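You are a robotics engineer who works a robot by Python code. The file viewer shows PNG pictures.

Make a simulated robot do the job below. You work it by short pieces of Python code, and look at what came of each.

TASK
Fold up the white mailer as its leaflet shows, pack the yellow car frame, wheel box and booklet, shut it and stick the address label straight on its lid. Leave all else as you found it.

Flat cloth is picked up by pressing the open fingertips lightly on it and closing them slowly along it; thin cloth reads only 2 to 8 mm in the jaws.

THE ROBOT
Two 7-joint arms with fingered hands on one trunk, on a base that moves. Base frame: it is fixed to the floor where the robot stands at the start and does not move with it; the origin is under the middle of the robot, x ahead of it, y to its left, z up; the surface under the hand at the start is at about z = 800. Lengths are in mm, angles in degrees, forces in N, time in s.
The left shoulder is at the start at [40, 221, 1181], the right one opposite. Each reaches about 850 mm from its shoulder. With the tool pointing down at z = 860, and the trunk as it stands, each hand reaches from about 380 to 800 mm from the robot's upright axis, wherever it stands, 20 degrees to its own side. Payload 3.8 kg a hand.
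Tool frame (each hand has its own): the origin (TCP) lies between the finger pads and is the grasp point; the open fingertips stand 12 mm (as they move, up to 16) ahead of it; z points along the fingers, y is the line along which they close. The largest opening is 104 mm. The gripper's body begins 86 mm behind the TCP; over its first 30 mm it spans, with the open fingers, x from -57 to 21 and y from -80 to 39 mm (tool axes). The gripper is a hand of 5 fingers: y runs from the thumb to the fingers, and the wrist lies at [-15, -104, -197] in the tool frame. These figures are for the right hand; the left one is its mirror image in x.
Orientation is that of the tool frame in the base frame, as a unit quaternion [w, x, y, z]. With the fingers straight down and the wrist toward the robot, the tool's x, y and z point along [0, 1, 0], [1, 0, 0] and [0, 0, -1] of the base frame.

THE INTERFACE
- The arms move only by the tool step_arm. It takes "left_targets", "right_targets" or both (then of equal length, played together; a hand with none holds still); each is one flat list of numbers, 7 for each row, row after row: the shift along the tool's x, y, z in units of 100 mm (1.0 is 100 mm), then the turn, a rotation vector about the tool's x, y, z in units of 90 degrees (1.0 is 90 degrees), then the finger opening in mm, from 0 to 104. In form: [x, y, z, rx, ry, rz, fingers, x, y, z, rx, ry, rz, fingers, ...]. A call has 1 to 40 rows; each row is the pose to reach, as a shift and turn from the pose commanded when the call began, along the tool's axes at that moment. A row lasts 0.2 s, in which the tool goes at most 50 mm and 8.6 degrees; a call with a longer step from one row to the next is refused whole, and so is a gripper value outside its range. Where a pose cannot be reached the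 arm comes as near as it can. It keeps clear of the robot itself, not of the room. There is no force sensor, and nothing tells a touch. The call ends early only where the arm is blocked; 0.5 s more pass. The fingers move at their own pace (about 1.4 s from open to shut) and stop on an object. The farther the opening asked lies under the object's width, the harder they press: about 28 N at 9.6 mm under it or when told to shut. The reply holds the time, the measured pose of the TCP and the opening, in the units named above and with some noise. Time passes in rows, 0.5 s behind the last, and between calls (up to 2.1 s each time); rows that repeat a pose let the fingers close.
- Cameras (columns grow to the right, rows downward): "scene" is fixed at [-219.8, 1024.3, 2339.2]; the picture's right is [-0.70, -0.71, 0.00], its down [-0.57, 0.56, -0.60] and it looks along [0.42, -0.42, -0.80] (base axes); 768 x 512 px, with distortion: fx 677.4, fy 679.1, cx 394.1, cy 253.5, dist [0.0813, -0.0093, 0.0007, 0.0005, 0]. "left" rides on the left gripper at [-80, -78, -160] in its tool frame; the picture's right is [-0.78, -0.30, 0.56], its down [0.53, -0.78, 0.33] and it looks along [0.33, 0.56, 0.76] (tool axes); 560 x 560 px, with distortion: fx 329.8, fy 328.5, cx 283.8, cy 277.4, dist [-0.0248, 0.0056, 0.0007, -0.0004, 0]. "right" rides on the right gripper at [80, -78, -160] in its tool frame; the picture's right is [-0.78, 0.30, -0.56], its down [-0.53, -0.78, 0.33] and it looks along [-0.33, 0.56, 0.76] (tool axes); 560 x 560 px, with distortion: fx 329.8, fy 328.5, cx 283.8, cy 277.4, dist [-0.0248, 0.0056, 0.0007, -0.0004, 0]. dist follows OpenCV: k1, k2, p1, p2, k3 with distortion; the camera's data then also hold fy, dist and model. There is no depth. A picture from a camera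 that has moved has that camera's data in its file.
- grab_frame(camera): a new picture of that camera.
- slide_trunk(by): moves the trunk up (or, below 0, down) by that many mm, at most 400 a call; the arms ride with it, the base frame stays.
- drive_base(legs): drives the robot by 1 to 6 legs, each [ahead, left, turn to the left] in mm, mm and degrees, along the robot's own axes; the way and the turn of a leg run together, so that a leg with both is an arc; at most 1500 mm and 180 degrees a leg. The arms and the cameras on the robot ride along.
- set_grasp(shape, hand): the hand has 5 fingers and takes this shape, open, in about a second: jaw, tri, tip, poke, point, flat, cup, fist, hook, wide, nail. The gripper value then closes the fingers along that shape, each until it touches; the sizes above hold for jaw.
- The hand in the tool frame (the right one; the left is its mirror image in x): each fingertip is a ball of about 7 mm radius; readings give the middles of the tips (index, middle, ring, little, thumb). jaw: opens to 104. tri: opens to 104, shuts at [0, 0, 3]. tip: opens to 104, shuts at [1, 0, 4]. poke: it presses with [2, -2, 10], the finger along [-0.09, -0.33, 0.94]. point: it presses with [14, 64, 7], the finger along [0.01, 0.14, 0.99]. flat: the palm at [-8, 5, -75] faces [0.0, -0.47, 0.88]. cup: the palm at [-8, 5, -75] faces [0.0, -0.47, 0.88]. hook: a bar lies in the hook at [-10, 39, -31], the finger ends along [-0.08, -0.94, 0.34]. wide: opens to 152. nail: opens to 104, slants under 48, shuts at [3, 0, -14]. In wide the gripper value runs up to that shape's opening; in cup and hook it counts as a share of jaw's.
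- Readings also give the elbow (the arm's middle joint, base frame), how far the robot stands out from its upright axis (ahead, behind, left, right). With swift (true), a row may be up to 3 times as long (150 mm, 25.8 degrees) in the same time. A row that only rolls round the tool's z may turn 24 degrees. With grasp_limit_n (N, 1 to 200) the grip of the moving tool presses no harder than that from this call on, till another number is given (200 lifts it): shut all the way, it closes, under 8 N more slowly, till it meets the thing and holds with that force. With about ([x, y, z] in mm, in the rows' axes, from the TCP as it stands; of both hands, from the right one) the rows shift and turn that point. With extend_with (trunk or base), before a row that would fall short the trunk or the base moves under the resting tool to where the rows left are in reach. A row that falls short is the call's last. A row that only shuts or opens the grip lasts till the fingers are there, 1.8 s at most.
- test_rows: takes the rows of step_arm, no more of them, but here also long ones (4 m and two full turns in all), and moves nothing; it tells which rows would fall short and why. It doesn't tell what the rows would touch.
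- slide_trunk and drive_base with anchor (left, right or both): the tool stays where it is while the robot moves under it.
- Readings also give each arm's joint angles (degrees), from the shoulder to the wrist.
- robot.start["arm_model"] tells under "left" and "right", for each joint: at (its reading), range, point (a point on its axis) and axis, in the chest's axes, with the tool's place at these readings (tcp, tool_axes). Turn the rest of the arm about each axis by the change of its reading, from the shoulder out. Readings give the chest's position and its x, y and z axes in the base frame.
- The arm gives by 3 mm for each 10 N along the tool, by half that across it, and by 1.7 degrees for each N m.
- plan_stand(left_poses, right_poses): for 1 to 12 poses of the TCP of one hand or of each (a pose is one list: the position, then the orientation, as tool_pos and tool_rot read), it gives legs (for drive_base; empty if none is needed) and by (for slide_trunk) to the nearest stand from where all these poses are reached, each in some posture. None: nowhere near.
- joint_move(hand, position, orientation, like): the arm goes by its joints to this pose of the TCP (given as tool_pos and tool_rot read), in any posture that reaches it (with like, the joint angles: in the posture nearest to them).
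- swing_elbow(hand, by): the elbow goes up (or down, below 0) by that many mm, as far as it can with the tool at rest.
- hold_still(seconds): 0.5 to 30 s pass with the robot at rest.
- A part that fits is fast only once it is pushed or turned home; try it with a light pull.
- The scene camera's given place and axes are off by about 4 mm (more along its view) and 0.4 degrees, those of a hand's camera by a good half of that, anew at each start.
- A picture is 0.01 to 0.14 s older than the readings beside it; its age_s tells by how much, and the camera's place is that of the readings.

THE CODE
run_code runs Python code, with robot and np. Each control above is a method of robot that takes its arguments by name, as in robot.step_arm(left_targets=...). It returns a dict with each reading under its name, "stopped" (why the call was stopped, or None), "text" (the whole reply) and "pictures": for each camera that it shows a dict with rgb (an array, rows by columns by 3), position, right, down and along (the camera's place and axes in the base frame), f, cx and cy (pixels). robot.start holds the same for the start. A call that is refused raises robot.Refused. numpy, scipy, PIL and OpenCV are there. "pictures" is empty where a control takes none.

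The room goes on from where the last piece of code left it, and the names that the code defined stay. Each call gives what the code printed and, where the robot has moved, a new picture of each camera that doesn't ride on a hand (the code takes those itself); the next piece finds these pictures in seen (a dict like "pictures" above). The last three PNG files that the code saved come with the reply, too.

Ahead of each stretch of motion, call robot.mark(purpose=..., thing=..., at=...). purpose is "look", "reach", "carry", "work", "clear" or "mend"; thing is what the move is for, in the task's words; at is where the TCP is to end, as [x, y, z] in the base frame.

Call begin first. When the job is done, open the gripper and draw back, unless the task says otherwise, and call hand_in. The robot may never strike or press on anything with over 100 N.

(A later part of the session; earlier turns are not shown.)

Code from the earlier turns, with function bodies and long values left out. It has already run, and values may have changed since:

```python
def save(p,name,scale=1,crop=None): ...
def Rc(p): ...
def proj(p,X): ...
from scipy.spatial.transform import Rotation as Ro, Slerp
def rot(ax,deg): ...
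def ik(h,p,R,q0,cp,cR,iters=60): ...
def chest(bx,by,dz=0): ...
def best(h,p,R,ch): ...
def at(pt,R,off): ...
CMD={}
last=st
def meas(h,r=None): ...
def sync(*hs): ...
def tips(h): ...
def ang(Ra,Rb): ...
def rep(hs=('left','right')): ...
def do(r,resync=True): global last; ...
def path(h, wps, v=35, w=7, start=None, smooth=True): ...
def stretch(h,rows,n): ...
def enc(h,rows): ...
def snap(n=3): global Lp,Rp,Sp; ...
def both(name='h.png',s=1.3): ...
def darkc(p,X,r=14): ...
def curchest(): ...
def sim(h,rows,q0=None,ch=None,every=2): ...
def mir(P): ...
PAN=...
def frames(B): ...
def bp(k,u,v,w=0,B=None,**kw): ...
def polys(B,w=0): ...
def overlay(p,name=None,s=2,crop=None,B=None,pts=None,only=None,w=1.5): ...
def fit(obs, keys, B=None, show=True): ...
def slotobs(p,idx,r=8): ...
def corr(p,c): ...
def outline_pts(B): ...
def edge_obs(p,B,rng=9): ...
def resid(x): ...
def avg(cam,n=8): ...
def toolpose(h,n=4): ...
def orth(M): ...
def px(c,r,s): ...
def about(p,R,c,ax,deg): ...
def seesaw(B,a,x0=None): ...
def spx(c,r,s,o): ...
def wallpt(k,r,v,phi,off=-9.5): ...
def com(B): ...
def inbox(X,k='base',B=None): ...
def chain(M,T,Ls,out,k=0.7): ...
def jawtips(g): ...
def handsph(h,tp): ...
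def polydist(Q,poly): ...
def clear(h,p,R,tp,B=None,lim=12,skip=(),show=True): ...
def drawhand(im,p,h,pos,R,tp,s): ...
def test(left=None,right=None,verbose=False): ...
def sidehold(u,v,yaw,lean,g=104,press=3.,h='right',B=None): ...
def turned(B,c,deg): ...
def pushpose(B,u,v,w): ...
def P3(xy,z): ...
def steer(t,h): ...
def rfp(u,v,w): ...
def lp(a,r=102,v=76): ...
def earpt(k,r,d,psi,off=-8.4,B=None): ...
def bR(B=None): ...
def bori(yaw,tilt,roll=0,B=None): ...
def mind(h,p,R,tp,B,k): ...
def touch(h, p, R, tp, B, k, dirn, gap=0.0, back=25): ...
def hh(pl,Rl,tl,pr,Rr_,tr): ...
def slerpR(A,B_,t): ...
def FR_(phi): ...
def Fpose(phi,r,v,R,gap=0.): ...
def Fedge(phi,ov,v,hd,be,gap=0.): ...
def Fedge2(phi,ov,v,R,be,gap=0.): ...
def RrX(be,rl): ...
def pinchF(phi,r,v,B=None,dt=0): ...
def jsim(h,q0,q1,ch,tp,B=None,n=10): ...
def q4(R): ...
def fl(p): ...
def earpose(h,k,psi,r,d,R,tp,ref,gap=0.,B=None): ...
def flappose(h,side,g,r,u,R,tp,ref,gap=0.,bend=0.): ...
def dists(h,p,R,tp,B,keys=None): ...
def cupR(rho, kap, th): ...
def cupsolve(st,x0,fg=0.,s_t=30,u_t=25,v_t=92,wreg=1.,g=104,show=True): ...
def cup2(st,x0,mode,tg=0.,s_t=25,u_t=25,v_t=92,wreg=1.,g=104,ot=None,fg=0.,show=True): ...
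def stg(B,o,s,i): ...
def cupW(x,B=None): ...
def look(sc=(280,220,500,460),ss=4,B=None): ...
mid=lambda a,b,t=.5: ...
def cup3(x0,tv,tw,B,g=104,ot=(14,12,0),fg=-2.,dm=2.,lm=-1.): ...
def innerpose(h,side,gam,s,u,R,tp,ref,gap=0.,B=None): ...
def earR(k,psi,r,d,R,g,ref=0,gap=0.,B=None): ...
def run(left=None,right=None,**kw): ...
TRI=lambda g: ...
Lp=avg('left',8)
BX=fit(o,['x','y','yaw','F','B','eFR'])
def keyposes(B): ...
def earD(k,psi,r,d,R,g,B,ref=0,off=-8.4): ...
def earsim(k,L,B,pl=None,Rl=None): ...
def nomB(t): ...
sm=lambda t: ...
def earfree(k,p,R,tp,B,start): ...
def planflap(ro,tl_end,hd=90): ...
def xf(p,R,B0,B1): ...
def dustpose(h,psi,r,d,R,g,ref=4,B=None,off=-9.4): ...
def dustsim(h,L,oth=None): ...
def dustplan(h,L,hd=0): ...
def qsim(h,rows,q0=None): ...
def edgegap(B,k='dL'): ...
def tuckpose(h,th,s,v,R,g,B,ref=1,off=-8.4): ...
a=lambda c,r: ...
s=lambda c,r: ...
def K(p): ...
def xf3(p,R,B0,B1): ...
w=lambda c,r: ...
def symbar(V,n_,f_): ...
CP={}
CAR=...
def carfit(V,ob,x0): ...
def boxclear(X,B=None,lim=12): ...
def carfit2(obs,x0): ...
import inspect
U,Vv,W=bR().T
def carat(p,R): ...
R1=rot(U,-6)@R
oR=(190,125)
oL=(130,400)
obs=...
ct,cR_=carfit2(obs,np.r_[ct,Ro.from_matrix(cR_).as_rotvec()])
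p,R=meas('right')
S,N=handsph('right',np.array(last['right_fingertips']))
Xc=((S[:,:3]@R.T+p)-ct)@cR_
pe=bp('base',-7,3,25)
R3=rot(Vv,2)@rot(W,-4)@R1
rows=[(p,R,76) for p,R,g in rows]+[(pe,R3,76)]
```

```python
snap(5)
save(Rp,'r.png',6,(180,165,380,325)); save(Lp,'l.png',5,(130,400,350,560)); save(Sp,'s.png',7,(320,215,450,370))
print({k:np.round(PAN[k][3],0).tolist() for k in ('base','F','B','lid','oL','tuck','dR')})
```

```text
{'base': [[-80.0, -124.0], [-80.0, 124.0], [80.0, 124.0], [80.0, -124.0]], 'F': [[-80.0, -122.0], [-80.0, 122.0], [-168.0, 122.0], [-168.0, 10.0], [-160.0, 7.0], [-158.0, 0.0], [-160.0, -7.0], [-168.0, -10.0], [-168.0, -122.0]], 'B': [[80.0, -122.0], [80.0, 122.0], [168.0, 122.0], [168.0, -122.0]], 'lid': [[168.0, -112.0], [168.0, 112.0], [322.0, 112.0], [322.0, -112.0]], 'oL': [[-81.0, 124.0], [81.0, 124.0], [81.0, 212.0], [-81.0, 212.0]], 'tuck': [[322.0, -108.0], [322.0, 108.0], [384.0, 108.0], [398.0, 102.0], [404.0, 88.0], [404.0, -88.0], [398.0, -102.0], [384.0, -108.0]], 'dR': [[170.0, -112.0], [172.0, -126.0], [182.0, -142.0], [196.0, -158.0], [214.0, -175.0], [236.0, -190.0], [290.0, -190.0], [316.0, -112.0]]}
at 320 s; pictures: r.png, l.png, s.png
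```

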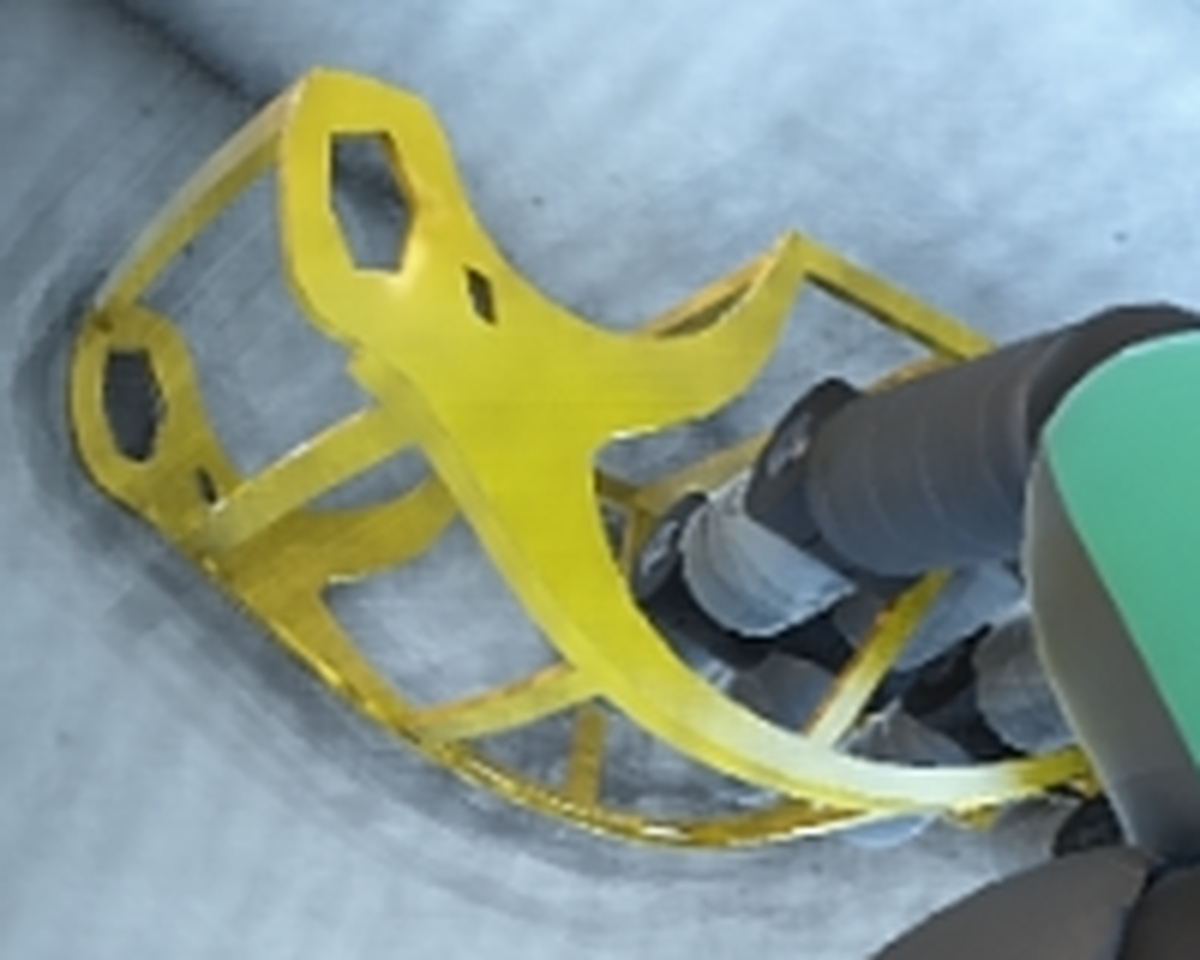

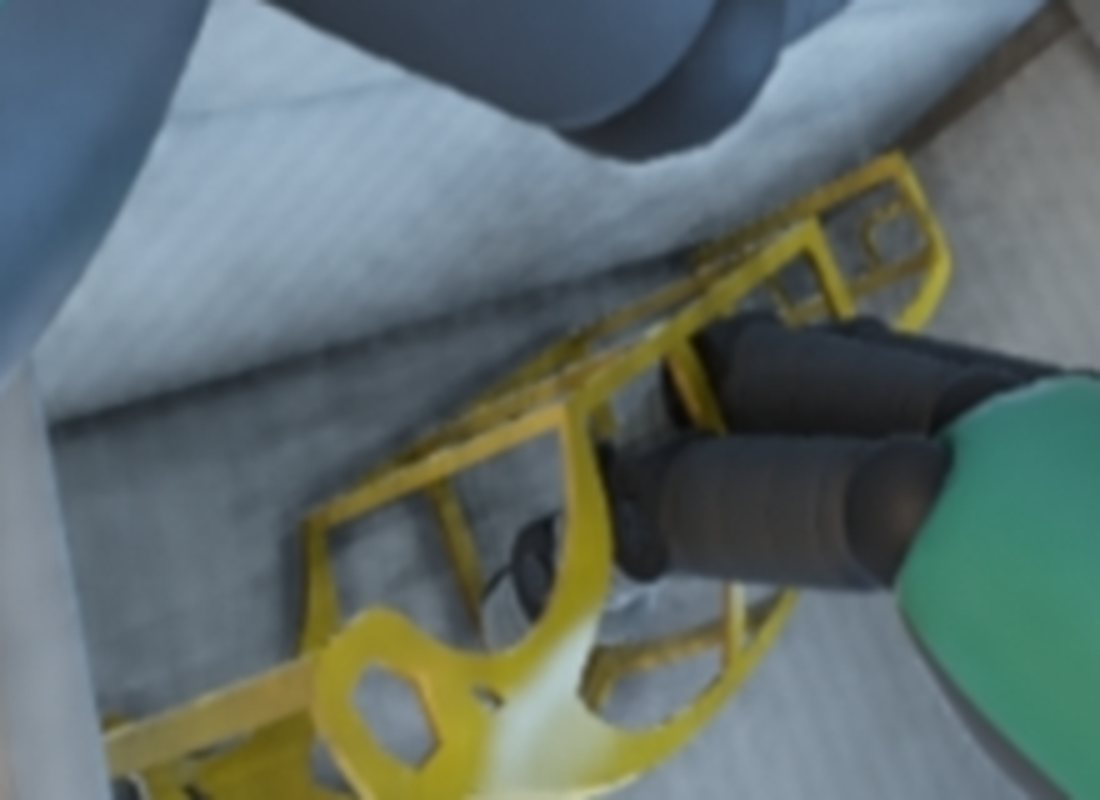

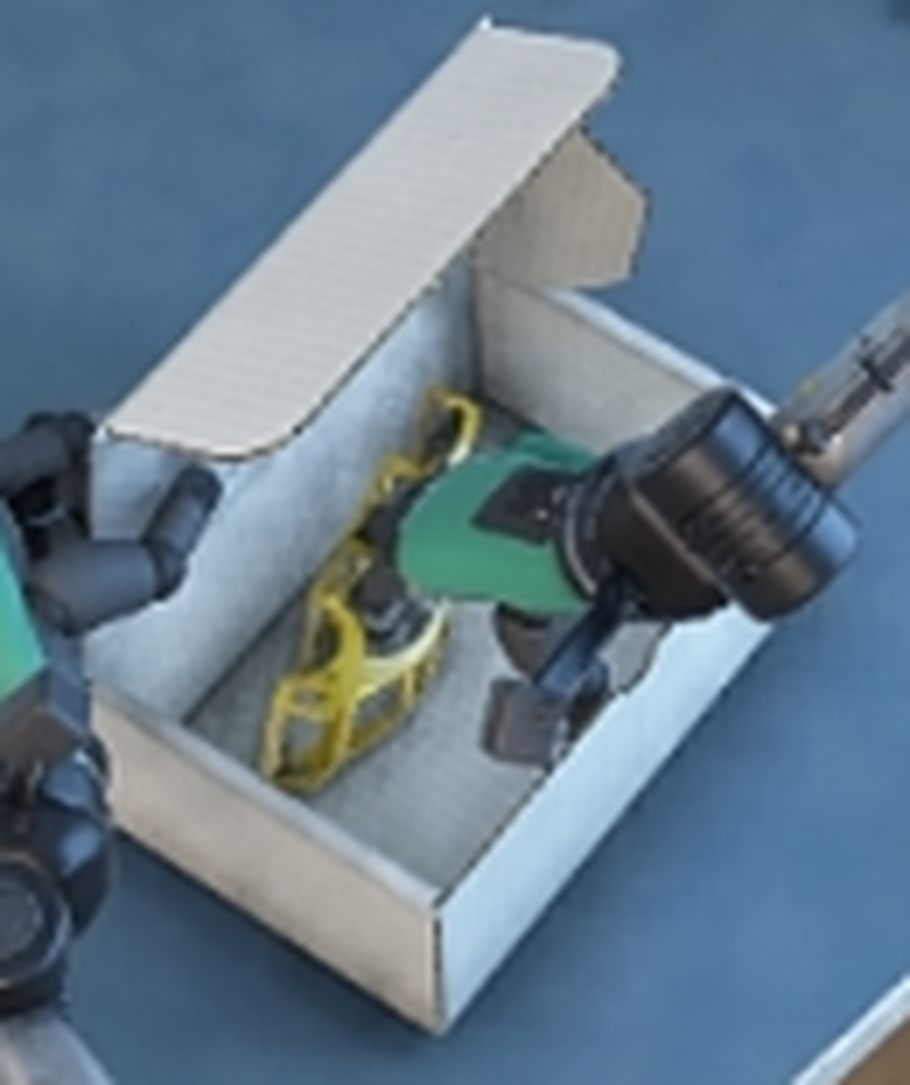

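```python
oR=(180,165);oL=(130,400);oS=(320,215)
obs=[(Rp,'rrF',spx(595,675,6,oR)),(Rp,'rrN',spx(420,730,6,oR)),(Rp,'bootF',spx(410,415,6,oR)),(Rp,'bootN',spx(205,540,6,oR)),(Rp,'sillRF',spx(795,238,6,oR)),
(Lp,'sillRF',spx(570,402,5,oL)),(Lp,'BbotF',spx(675,335,5,oL)),(Lp,'sillFF',spx(812,225,5,oL)),(Lp,'sillR',spx(310,522,5,oL)),(Lp,'Bbot',spx(425,470,5,oL))]
ct,cR_=carfit2(obs,np.r_[ct,Ro.from_matrix(cR_).as_rotvec()])
ob=[(Sp,'oL',(-81,124),spx(440,1033,7,oS)),(Sp,'oL',(-81,212),spx(438,908,7,oS)),(Sp,'lid',(322,112),spx(100,430,7,oS)),(Sp,'lid',(322,-112),spx(487,18,7,oS)),
(Rp,'B',(168,122),px(447,42,2)),(Rp,'base',(78,116,1.4),px(345,293,2)),(Lp,'lid',(322,112),px(688,512,2)),(Lp,'lid',(322,-112),px(945,645,2)),(Lp,'B',(168,-116),px(692,795,2)),(Sp,'base',(78,-116,1.4),spx(483,400,7,oS))]
B1=fit(ob,['x','y','yaw','B','lid'])
B2=fit(ob,['x','y','z','yaw','pitch','roll','B','lid'])
print(inbox(CAR@cR_.T+ct,B=B1))
print('tips in car',(tips('right')-ct)@cR_)
p,R=meas('right');S,N=handsph('right',np.array(last['right_fingertips']))
Xc=((S[:,:3]@R.T+p)-ct)@cR_
for n_,x,r in zip(N,Xc,S[:,3]):
    if n_[:-1] in('index','middle','ring','little') and x[0]<42: print(n_,x,r.round(1))
clear('right',p,R,last['right_fingertips'],B1,lim=25)
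overlay(Sp,'s.png',4,(280,200,500,440),B1);overlay(Rp,'r.png',2,None,B1);overlay(Lp,'l.png',2,None,B1)
```

```text
res [ 1.6 -1.7 -0.8 -0.4 -0.1 -1.3  1.1 -0.1  1.4  2.1 -0.8  3.  -1.4  0.2 -0.3  0.6 -0.4  3.2  1.1 -3.8]
{'x': 471.0, 'y': 374.1, 'yaw': 9.4, 'B': 87.4, 'lid': 8.4} res [ 0.1  1.1 -0.2  1.9 -0.6  0.9  0.8  0.1  0.1  3.1  1.4 -0.1 -4.2  2.6  0.7 -1.1 -3.6  1.8 -0.3 -1.9]
{'x': 468.6, 'y': 374.2, 'z': 805.6, 'yaw': 9.4, 'pitch': 2.2, 'roll': 0.2, 'B': 88.4, 'lid': 9.4} res [ 0.7  0.2 -0.5  0.1 -0.5  0.4  0.9 -0.2  0.6  0.2 -0.2 -0.1  0.   0.1  1.6 -1.7 -3.   1.8  0.2 -1.5]
[[ 66.1 -28.    9.5]
 [ 51.   36.3   8.8]
 [ 36.1  81.1   9.9]
 [ 70.3 -63.9  10.3]
 [ 53.1 -68.    7.1]
 [ 21.4  74.5   7.9]
 [  9.3   4.9  12.1]
 [ 15.8 -14.1  12.5]
 [  8.6  25.3  12.4]
 [ 58.4 -29.2  71. ]
 [ 43.3  35.1  70.4]
 [ 29.   80.   67.4]
 [ 62.9 -65.1  69.8]
 [ 45.4 -69.2  68.6]
 [ 14.2  73.4  65.5]
 [  3.9   4.1  55.8]
 [ 10.4 -14.9  56.2]
 [  3.1  24.5  56.1]]
tips in car [[-16.4   6.3  25.4]
 [-16.4  -9.6  30.6]
 [-11.4 -25.5  32.2]
 [  1.5 -39.5  37. ]
 [ -2.4  23.6 113.5]]
index1 [37.6  8.4 17.3] 9.3
index1 [31.7  7.2 14.9] 9.1
index1 [25.9  6.1 12.4] 9.0
index2 [25.9  6.1 12.4] 9.0
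index2 [19.2  5.8 13.4] 8.8
index2 [12.5  5.6 14.4] 8.5
index2 [ 5.8  5.3 15.4] 8.2
index2 [-0.9  5.1 16.4] 8.0
index3 [-0.9  5.1 16.4] 7.5
index3 [-6.1  5.5 19.4] 7.3
index3 [-11.3   5.9  22.4] 7.2
index3 [-16.4   6.3  25.4] 7.0
middle1 [41.1 -9.8 21.3] 9.4
middle1 [ 35.3 -10.7  18.6] 9.3
middle1 [ 29.5 -11.6  15.9] 9.1
middle1 [ 23.8 -12.5  13.2] 9.0
middle2 [ 23.8 -12.5  13.2] 9.0
middle2 [ 17.2 -12.4  14.7] 8.8
middle2 [ 10.6 -12.2  16.2] 8.5
middle2 [  4.  -12.1  17.7] 8.2
middle2 [ -2.6 -12.   19.2] 8.0
middle3 [ -2.6 -12.   19.2] 7.5
middle3 [ -7.2 -11.2  23. ] 7.3
middle3 [-11.8 -10.4  26.8] 7.2
middle3 [-16.4  -9.6  30.6] 7.0
ring1 [ 40.  -27.7  22.9] 9.3
ring1 [ 34.5 -28.5  19.5] 9.1
ring1 [ 29.  -29.3  16.2] 9.0
ring2 [ 29.  -29.3  16.2] 9.0
ring2 [ 22.4 -29.1  17.4] 8.8
ring2 [ 15.7 -28.8  18.6] 8.5
ring2 [  9.1 -28.5  19.8] 8.2
ring2 [  2.4 -28.2  20.9] 8.0
ring3 [  2.4 -28.2  20.9] 7.5
ring3 [ -2.2 -27.3  24.7] 7.3
ring3 [ -6.8 -26.4  28.5] 7.2
ring3 [-11.4 -25.5  32.2] 7.0
little1 [ 38.9 -41.3  33.4] 9.0
little2 [ 38.9 -41.3  33.4] 9.0
little2 [ 33.2 -41.2  33.2] 8.8
little2 [ 27.5 -41.1  33. ] 8.5
little2 [ 21.8 -41.   32.8] 8.2
little2 [ 16.1 -40.9  32.6] 8.0
little3 [ 16.1 -40.9  32.6] 7.5
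little3 [ 11.2 -40.4  34.1] 7.3
little3 [  6.3 -40.   35.5] 7.2
little3 [  1.5 -39.5  37. ] 7.0
{'base': ('middle3', 11), 'F': ('thumb2', 2), 'table': ('middle3', 14)}
at 320 s; pictures: s.png, r.png, l.png
```

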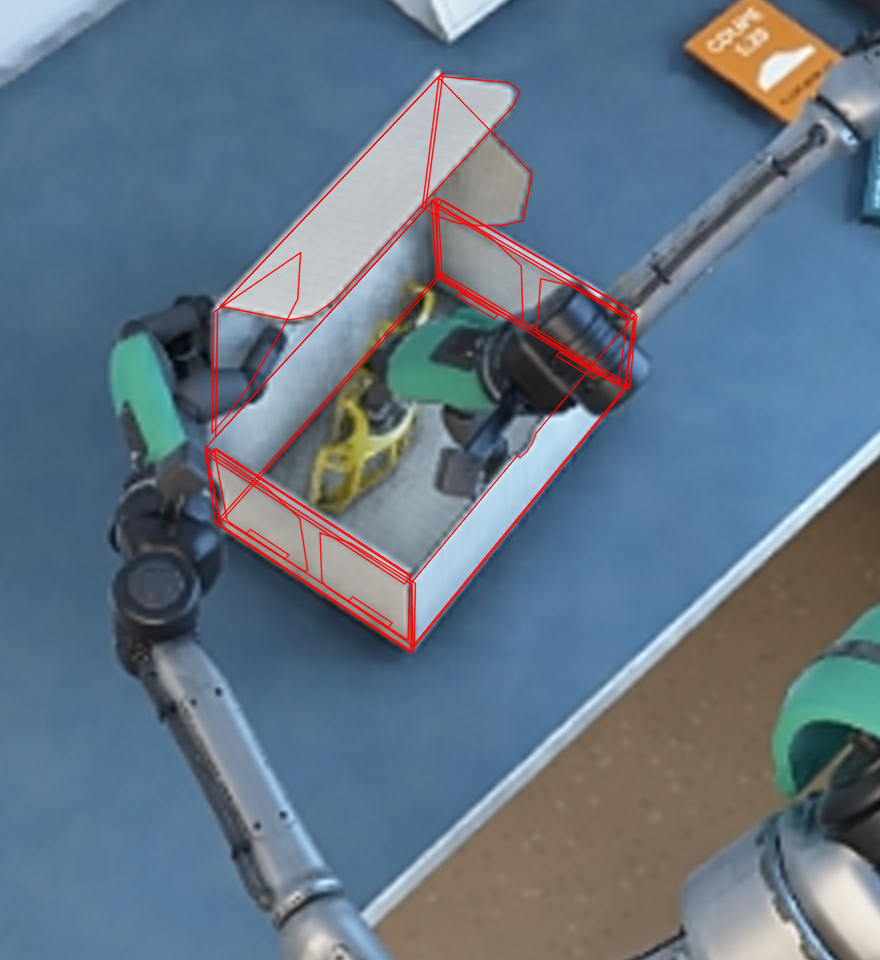

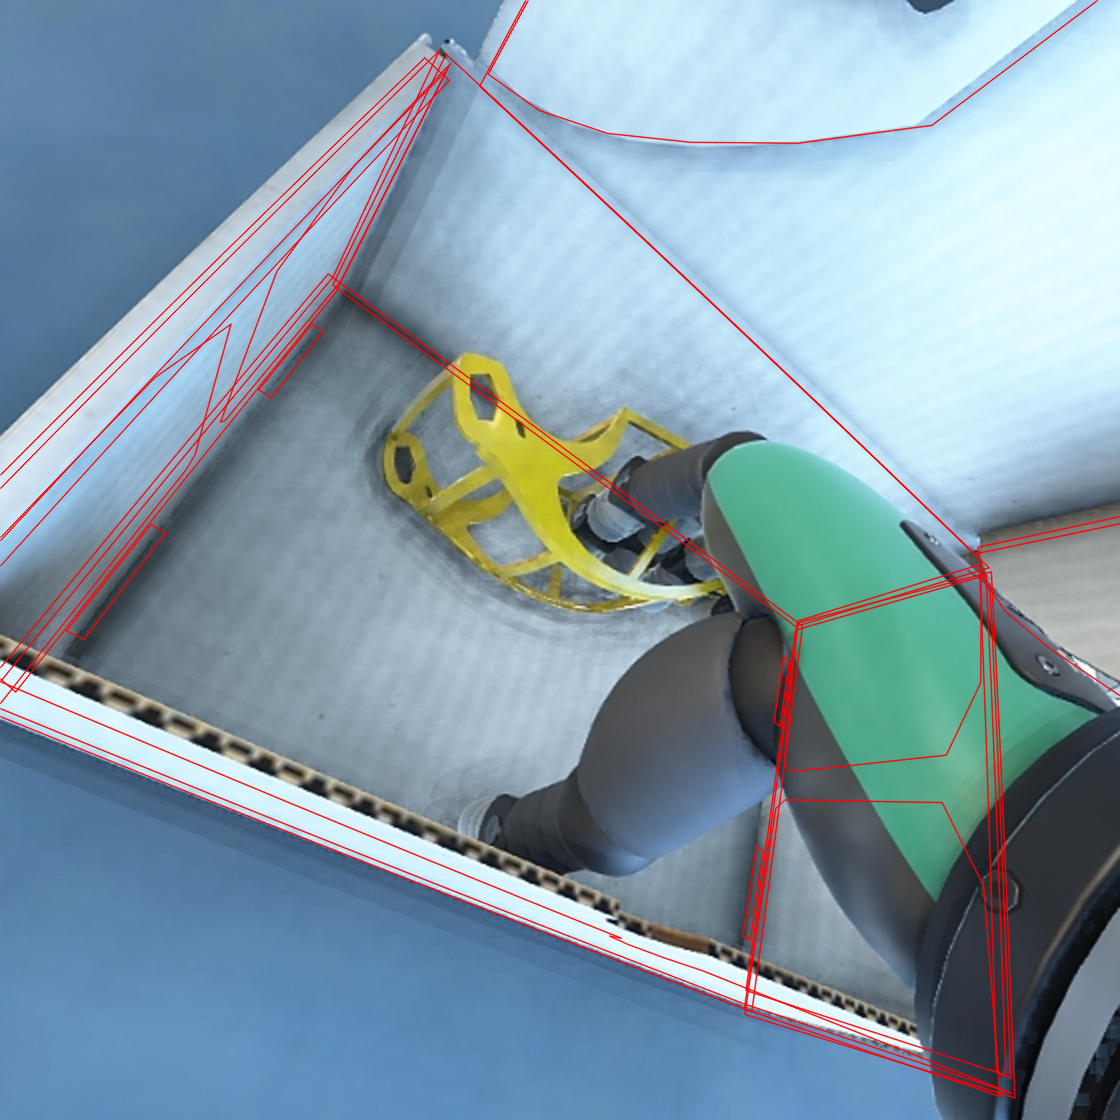

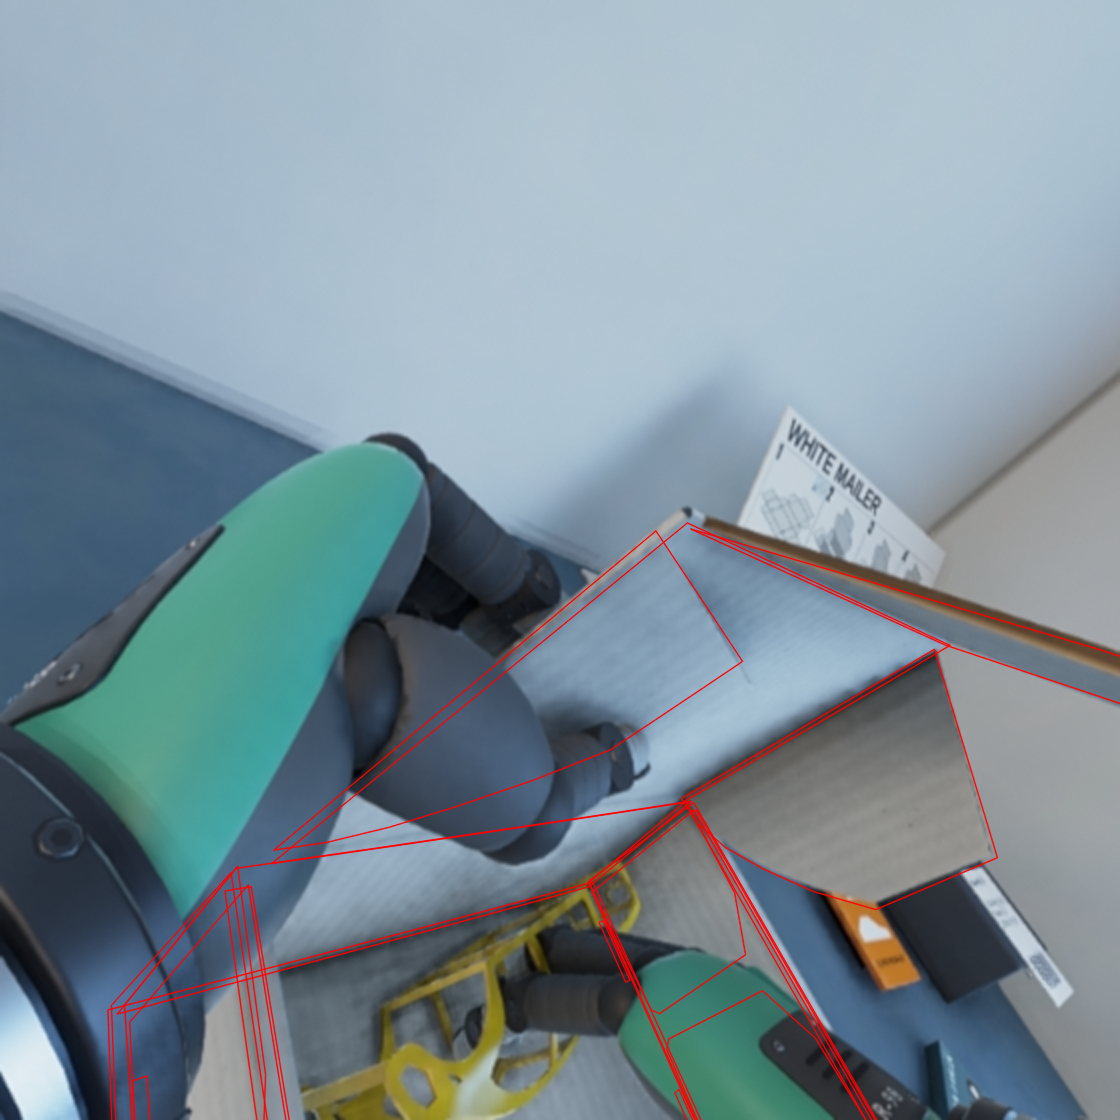

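```python
BX.update(B1)
U,Vv,W=bR().T
p0=inbox(CMD['right'][0]);print(p0)
Rr=CMD['right'][1]
pts=[(p0[0]+2,p0[1],42),(p0[0]+10,p0[1]+1,62),(p0[0]+13,p0[1]+1,80),(p0[0]+12,p0[1]+1,100)]
for q_ in pts: clear('right',bp('base',*q_),Rr,jawtips(80),lim=25)
rows=path('right',[(bp('base',*q_),Rr,80,9) for q_ in pts])
robot.mark(purpose='clear',thing='yellow car frame',at=rows[-1][0].tolist())
if test(None,rows): run(None,rows)
print(last['right_fingertips'])
snap();save(Rp,'r.png',2); save(Lp,'l.png',2); save(Sp,'s.png',4,(280,200,500,440))
```

```text
[-15.3   6.9  25. ]
{'F': ('thumb2', 4)}
{'F': ('thumb2', 12), 'B': ('middle2', 22), 'lid': ('middle1', 20)}
{'F': ('thumb2', 18), 'B': ('middle2', 21), 'lid': ('middle1', 15)}
{'F': ('thumb3', 24), 'lid': ('middle1', 14), 'dL': ('index1', 24)}
right 9 rows: every row is in reach
t 323.0 stopped None base [-52.0, 281.6, 0.7] chest [-48.2, 283.3, 1185.6]
  left [547.4 448.2 976.3] dev [-1.1  0.9  0.5] 0.2deg open 0.0 q [ 31.  46. -30.  85. 136. -30.  -7.] elb [103. 705. 996.]
  right [465.5 381.  902. ] dev [-1.  -0.4  0.7] 0.2deg open 81.5 q [ 101.    8. -109.   89.   58.  -66.   85.] elb [ 283.   53. 1199.]
[[5.8, 47.8, 3.7], [-11.9, 47.0, 4.2], [-27.6, 47.1, 0.5], [-41.9, 46.0, -14.0], [0.2, -47.9, 3.2]]
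at 323 s; pictures: scene, r.png, l.png, s.png
```

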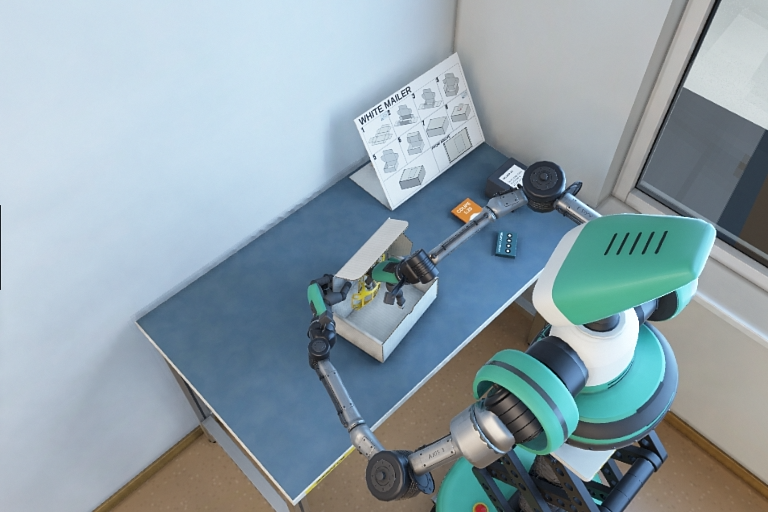

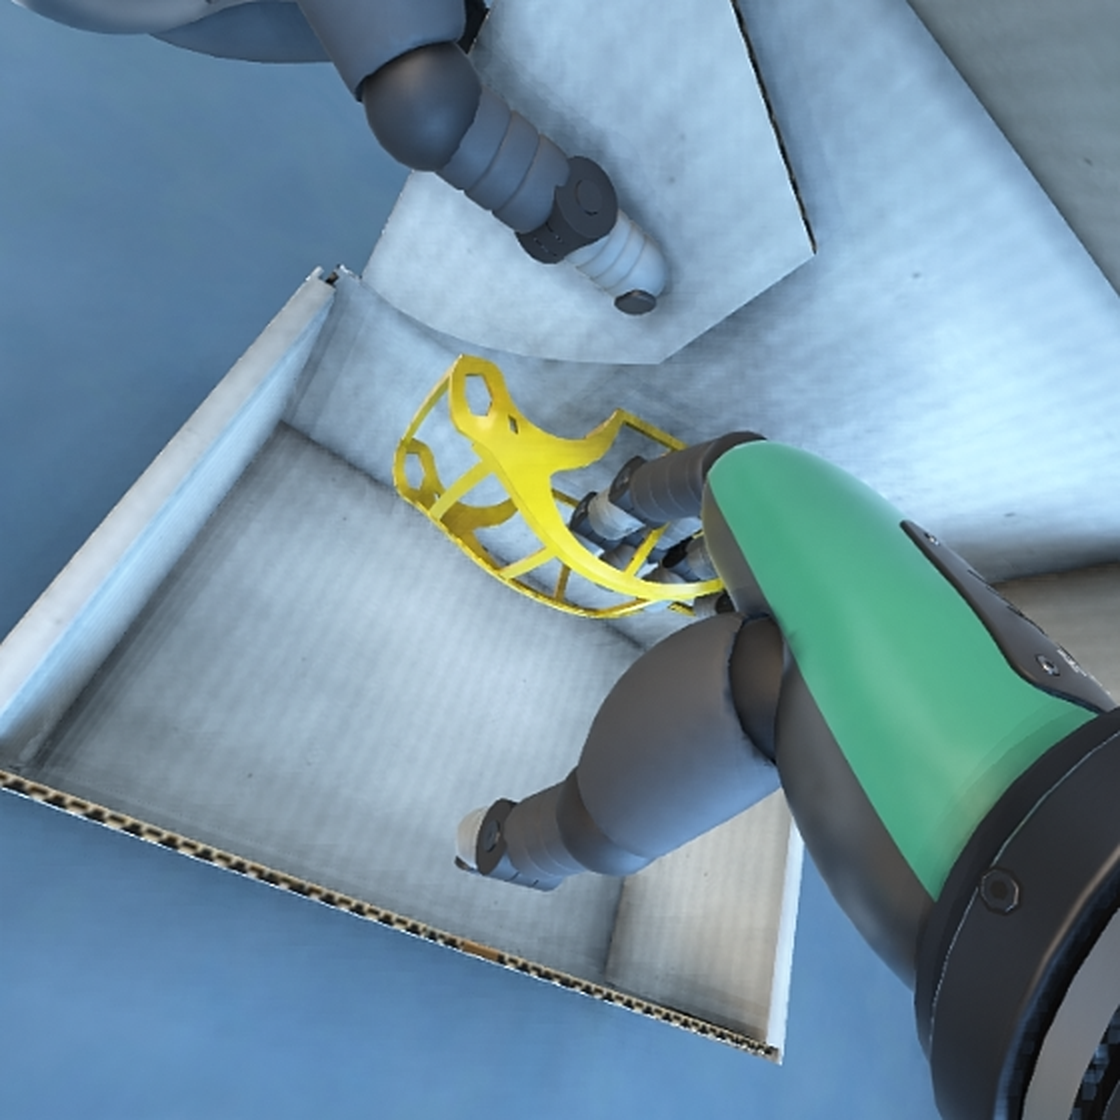

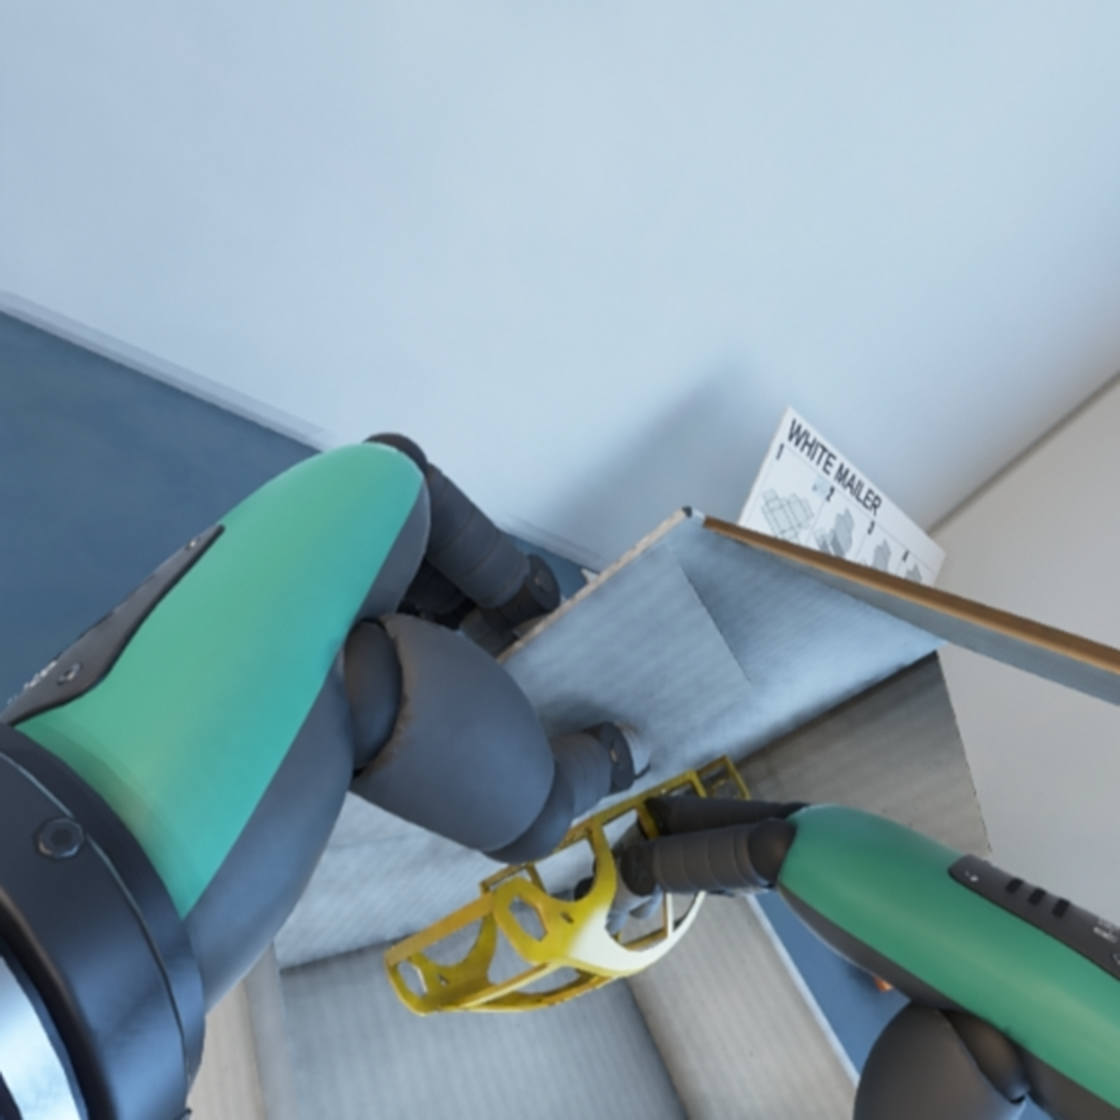

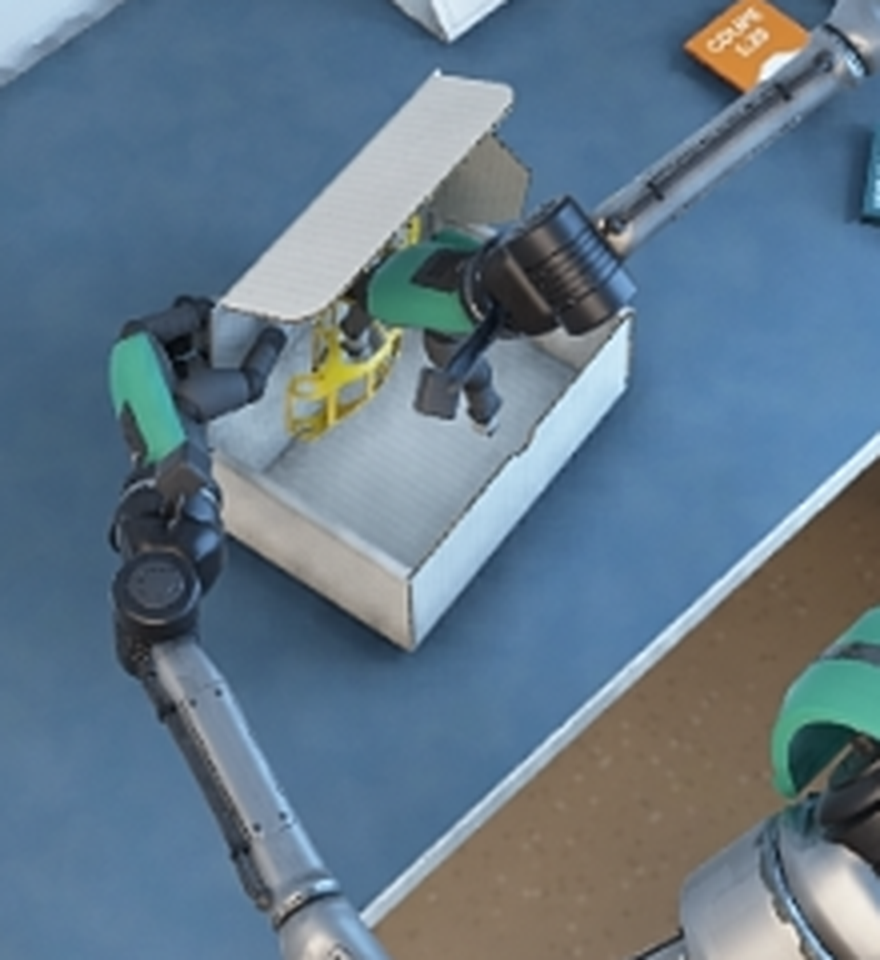

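```python
snap(5)
save(Rp,'r.png',6,(180,165,380,325)); save(Lp,'l.png',5,(170,360,390,520))
pl,Rl=meas('left');print(inbox(pl),(bR().T@Rl).round(2).tolist(),last['left_fingertips'])
print(robot.start['arm_model']['right'])
```

```text
[ 87.4  60.7 175. ] [[0.13, 0.99, -0.05], [0.14, -0.06, -0.99], [-0.98, 0.12, -0.15]] [[-6.0, -2.7, 2.4], [10.7, -3.3, 3.6], [27.3, -2.8, -1.0], [41.6, 0.3, -12.8], [-1.7, -22.6, 1.4]]
{'at': [52.46, 22.3, -32.58, 121.69, 26.47, -115.17, 43.52], 'range': [[-66.0, 170.0], [-23.0, 147.0], [-147.0, 147.0], [2.0, 144.0], [-164.0, 164.0], [-115.0, 115.0], [-172.0, 172.0]], 'point': [[39.7, -152.1, 0.2], [39.7, -221.1, 0.2], [104.0, -254.4, -49.1], [274.0, -317.2, -148.3], [322.8, -253.6, -74.4], [365.0, -114.6, 94.9], [402.5, -114.6, 54.7]], 'axis': [[0.0, -1.0, 0.0], [-0.6092, 0.0, -0.7931], [0.7337, -0.3794, -0.5636], [0.0744, -0.7797, 0.6217], [0.1891, 0.6232, 0.7589], [0.5031, -0.7252, 0.4701], [0.6828, 0.0, -0.7306]], 'slides': [False, False, False, False, False, False, False], 'tcp': [489.7, -99.6, -90.2], 'tool_axes': [[0.0001, 1.0, 0.0001], [0.9944, -0.0001, 0.1056], [0.1056, 0.0001, -0.9944]]}
at 323 s; pictures: r.png, l.png
```

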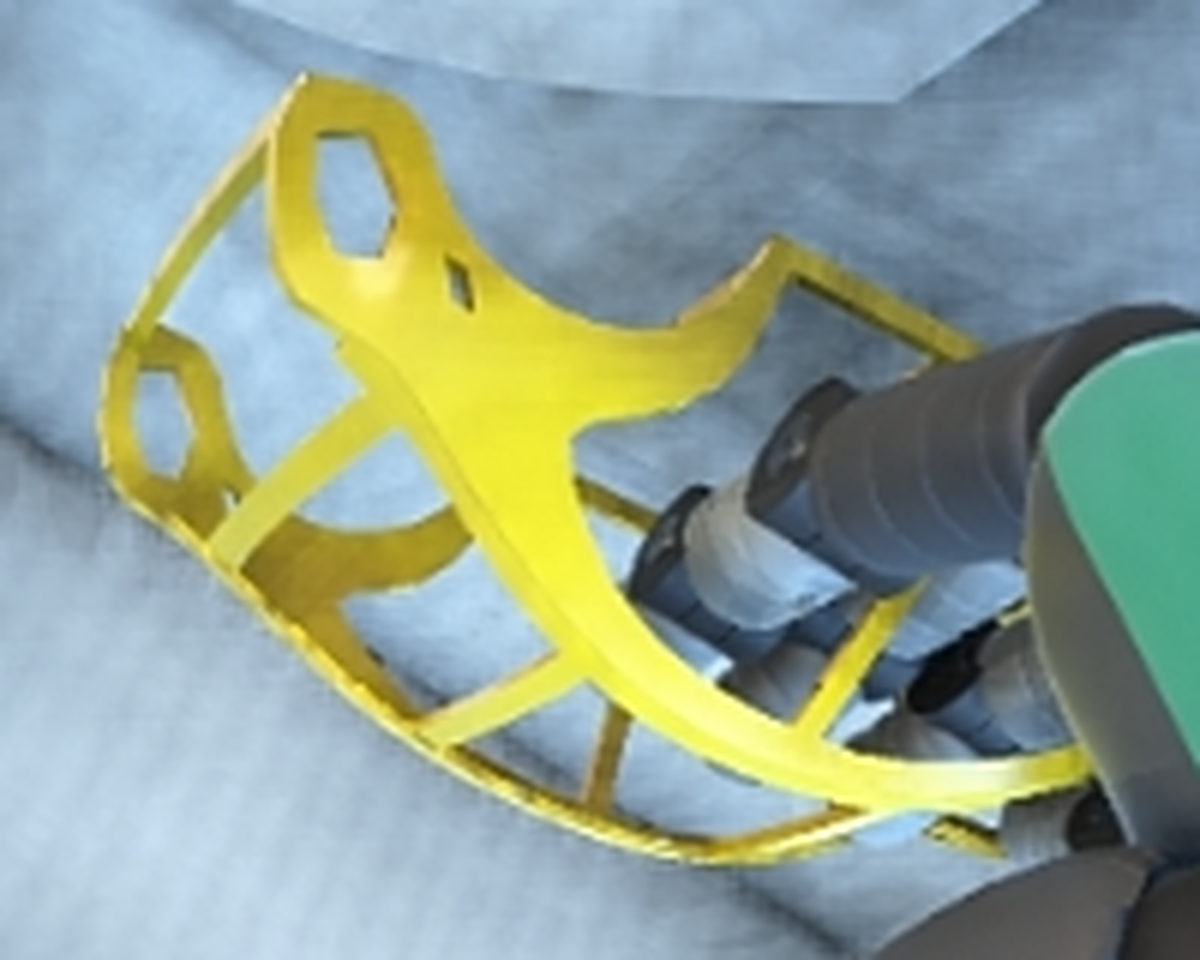

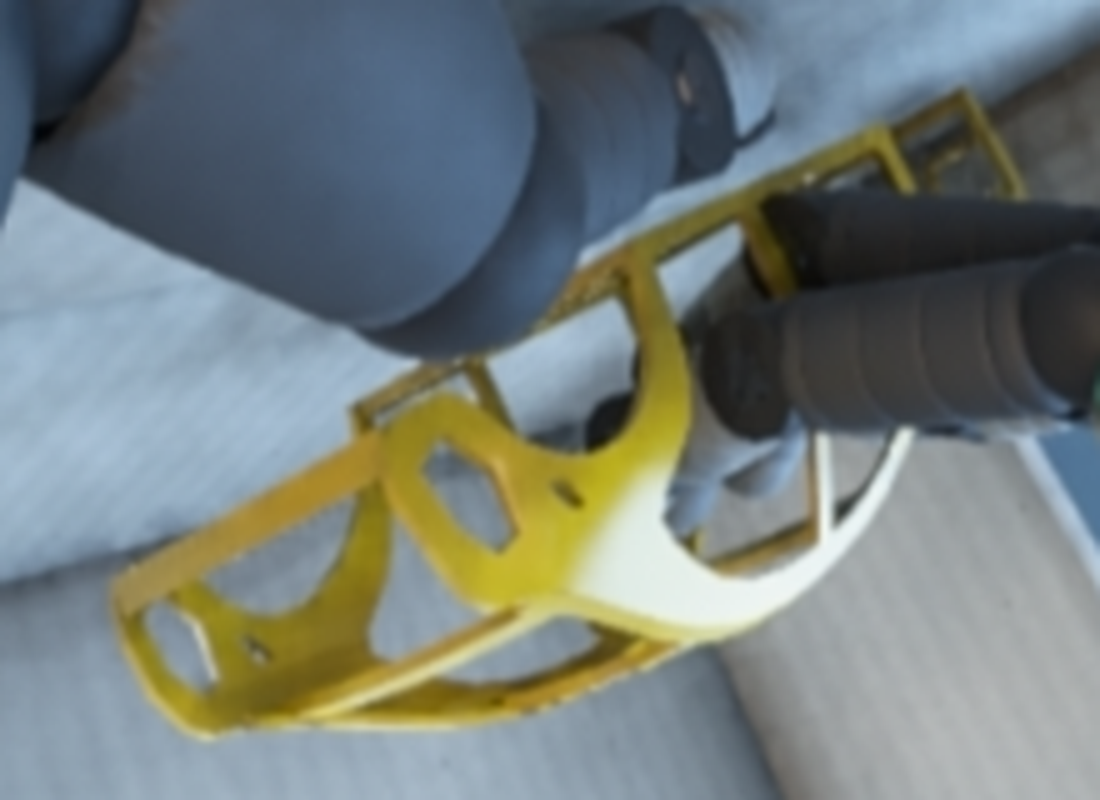

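```python
oR=(180,165);oL=(170,360)
obs=[(Rp,'rrF',spx(580,660,6,oR)),(Rp,'rrN',spx(425,735,6,oR)),(Rp,'bootF',spx(395,400,6,oR)),(Rp,'bootN',spx(220,560,6,oR)),(Rp,'sillRF',spx(778,242,6,oR)),
(Lp,'sillRF',spx(632,250,5,oL)),(Lp,'BbotF',spx(745,200,5,oL)),(Lp,'sillFF',spx(882,132,5,oL)),(Lp,'sillR',spx(355,412,5,oL)),(Lp,'Bbot',spx(465,362,5,oL)),(Lp,'bootF',spx(548,605,5,oL)),(Lp,'bootN',spx(290,720,5,oL)),(Lp,'rrF',spx(700,640,5,oL))]
ct,cR_=carfit2(obs,np.r_[ct+[10,0,75],Ro.from_matrix(cR_).as_rotvec()])
p,R=meas('right');carT=(R.T@(ct-p),R.T@cR_)
print('car axes in box',(bR().T@cR_).round(2).tolist(),inbox(ct),inbox(p))
print('tips in car',(tips('right')-ct)@cR_)
print(inbox(CAR@cR_.T+ct))
print('hand axes in box',(bR().T@R).round(2).tolist())
for y,z in ((33,24),(40,20),(47,20)):
    X=cR_@np.array([29,y,z])+ct;print(y,z,(proj(Rp,X)[0]-np.array(oR)+.5)*6,(proj(Lp,X)[0]-np.array(oL)+.5)*5)
```

```text
res [-0.1 -0.7 -1.2 -0.6 -2.   0.2  0.6 -2.   0.2  2.3  1.3  0.9 -1.5  0.5 -1.1 -0.7 -0.7  2.2  1.6 -0.9 -0.8  0.3  2.8 -1.3  0.8 -1.6]
car axes in box [[-0.12, -0.18, -0.98], [0.05, 0.98, -0.19], [0.99, -0.08, -0.11]] [ 67.3   9.6 111.2] [ -4.4   7.7 100.7]
tips in car [[-12.4   8.   24.5]
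 [-13.4  -9.1  29. ]
 [-10.3 -24.7  31.6]
 [  3.7 -39.4  33.6]
 [  2.6  21.5 118.2]]
[[ 78.2 -31.3  83.5]
 [ 66.5  33.5  78.5]
 [ 54.   78.9  76.4]
 [ 80.6 -67.3  86.8]
 [ 63.1 -70.7  83.8]
 [ 38.9  73.   74.8]
 [ 23.2   4.6  83.7]
 [ 28.7 -14.6  85.5]
 [ 23.6  25.   82.7]
 [ 70.5 -27.9 144.9]
 [ 58.8  36.9 139.9]
 [ 46.8  82.1 133.9]
 [ 73.2 -64.  146.3]
 [ 55.5 -67.3 145.2]
 [ 31.7  76.2 132.3]
 [ 17.8   7.  127.3]
 [ 23.3 -12.2 129.1]
 [ 18.1  27.4 126.3]]
hand axes in box [[0.02, 1.0, -0.03], [1.0, -0.02, -0.02], [-0.02, -0.03, -1.0]]
33 24 [651.9 442. ] [683.1 465.6]
40 20 [594.1 372.6] [632.9 455.8]
47 20 [525.4 340.6] [596.9 480.6]
at 323 s; pictures: none, as the robot has not moved
```

```python
U,Vv,W=bR().T
# desired car pose in the box
def carpose(u,v,w,yaw=4,roll=-91):
    return bp('base',u,v,w), bR()@rot([0,0,1],yaw)@rot([0,1,0],roll)
def hand4car(c,Rc): 
    R=Rc@carT[1].T; return c-R@carT[0],R
c1,Rc1=carpose(60,26,34)
pr,Rr=hand4car(c1,Rc1)
print(inbox(pr),(bR().T@Rr).round(2).tolist());print(inbox(CAR@Rc1.T+c1).round().tolist())
tpr=np.array(last['right_fingertips'])
clear('right',pr,Rr,tpr,lim=25)
rows=path('right',[(pr,Rr,80,15)]);print(qsim('right',rows));test(None,rows)
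def ltips(g):
    t=np.array(jawtips(g),float);t[:,0]*=-1;return t
PP=Rc1@np.array([29,38,22])+c1;print(inbox(PP))
def lpose(rho,g,hd=0,tw=0):
    R=bR()@rot([0,0,1],hd)@rot([1,0,0],rho)@rot([0,1,0],tw)@np.array([[0,1,0],[0,0,-1],[-1,0,0.]])
    return PP+7*W-R@np.array(jawtips(g)[4]),R
for rho in (28,35,42):
  for g in (44,60,76):
    for hd in (0,10):
        p,R=lpose(rho,g,hd)
        print(rho,g,hd,inbox(p).round(),end=' ');print(clear('left',p,R,jawtips(g),lim=9,skip=('dL','eBL','eFL','iL'),show=False),hh(p,R,jawtips(g),pr,Rr,tpr))
```

```text
[-12.   32.6  31.1] [[0.14, 0.98, -0.13], [0.99, -0.13, 0.06], [0.04, -0.14, -0.99]]
[[63.0, -14.0, 3.0], [59.0, 52.0, 3.0], [51.0, 99.0, 5.0], [62.0, -50.0, 4.0], [44.0, -51.0, 3.0], [36.0, 94.0, 5.0], [13.0, 28.0, 11.0], [17.0, 8.0, 11.0], [16.0, 48.0, 11.0], [62.0, -14.0, 65.0], [58.0, 52.0, 65.0], [50.0, 99.0, 63.0], [61.0, -50.0, 64.0], [43.0, -51.0, 65.0], [35.0, 94.0, 63.0], [12.0, 28.0, 55.0], [16.0, 8.0, 55.0], [15.0, 48.0, 55.0]]
{'base': ('middle3', 12), 'F': ('thumb2', 8), 'table': ('middle3', 14)}
('emax 0 mmin 28 dq 5', array([ 80.,   5., -94.,  79.,  46., -73.,  82.]))
right 5 rows: every row is in reach
[34.9 62.3 62.6]
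28 44 0 [64. 65. 71.] {'B': ('index3', 2), 'lid': ('index1', 6), 'oL': ('thenar', 1), 'sL': ('thenar', -1)} (15, 'thumb3', 'index1')
28 44 10 [63. 70. 71.] {'B': ('little3', -1), 'lid': ('index1', 2), 'oL': ('middle1', 2), 'sL': ('thenar', 0)} (5, 'camera', 'camera')
28 60 0 [72. 65. 71.] {'oL': ('thenar', 1), 'sL': ('thenar', -1)} (15, 'thumb3', 'index1')
28 60 10 [71. 71. 71.] {'oL': ('thenar', 2), 'sL': ('thenar', 0)} (10, 'camera', 'camera')
28 76 0 [80. 65. 71.] {'oL': ('thenar', 1), 'sL': ('thenar', 0)} (15, 'thumb3', 'index1')
28 76 10 [79. 72. 71.] {'oL': ('thenar', 2), 'sL': ('thenar', 0)} (15, 'thumb3', 'index1')
35 44 0 [64. 64. 71.] {'B': ('index3', 2), 'lid': ('palm', 2), 'oL': ('ring1', 9), 'sL': ('thenar', 6)} (14, 'camera', 'camera')
35 44 10 [63. 70. 71.] {'B': ('little3', -2), 'lid': ('index1', 1), 'oL': ('little2', 3), 'sL': ('middle1', 6)} (-3, 'camera', 'camera')
35 60 0 [72. 64. 71.] {'lid': ('palm', 5), 'sL': ('thenar', 6)} (15, 'thumb3', 'index1')
35 60 10 [71. 71. 71.] {'sL': ('thenar', 7)} (3, 'camera', 'camera')
35 76 0 [80. 64. 71.] {'lid': ('palm', 8), 'sL': ('thenar', 7)} (15, 'thumb3', 'index1')
35 76 10 [79. 72. 71.] {'sL': ('thenar', 7)} (9, 'camera', 'camera')
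42 44 0 [64. 64. 71.] {'B': ('index3', 2), 'lid': ('palm', -5), 'oL': ('ring1', 8)} (9, 'camera', 'camera')
42 44 10 [63. 69. 71.] {'B': ('little3', -2), 'lid': ('index1', -1), 'oL': ('little2', 3), 'sL': ('ring1', 8)} (-1, 'camera', 'camera')
42 60 0 [72. 64. 71.] {'lid': ('palm', -1)} (15, 'thumb3', 'index1')
42 60 10 [71. 71. 71.] {'lid': ('palm', 3)} (5, 'camera', 'camera')
42 76 0 [80. 64. 71.] {'lid': ('palm', 1)} (15, 'thumb3', 'index1')
42 76 10 [79. 72. 71.] {'lid': ('palm', 6)} (11, 'camera', 'camera')
at 323 s; pictures: scene
```

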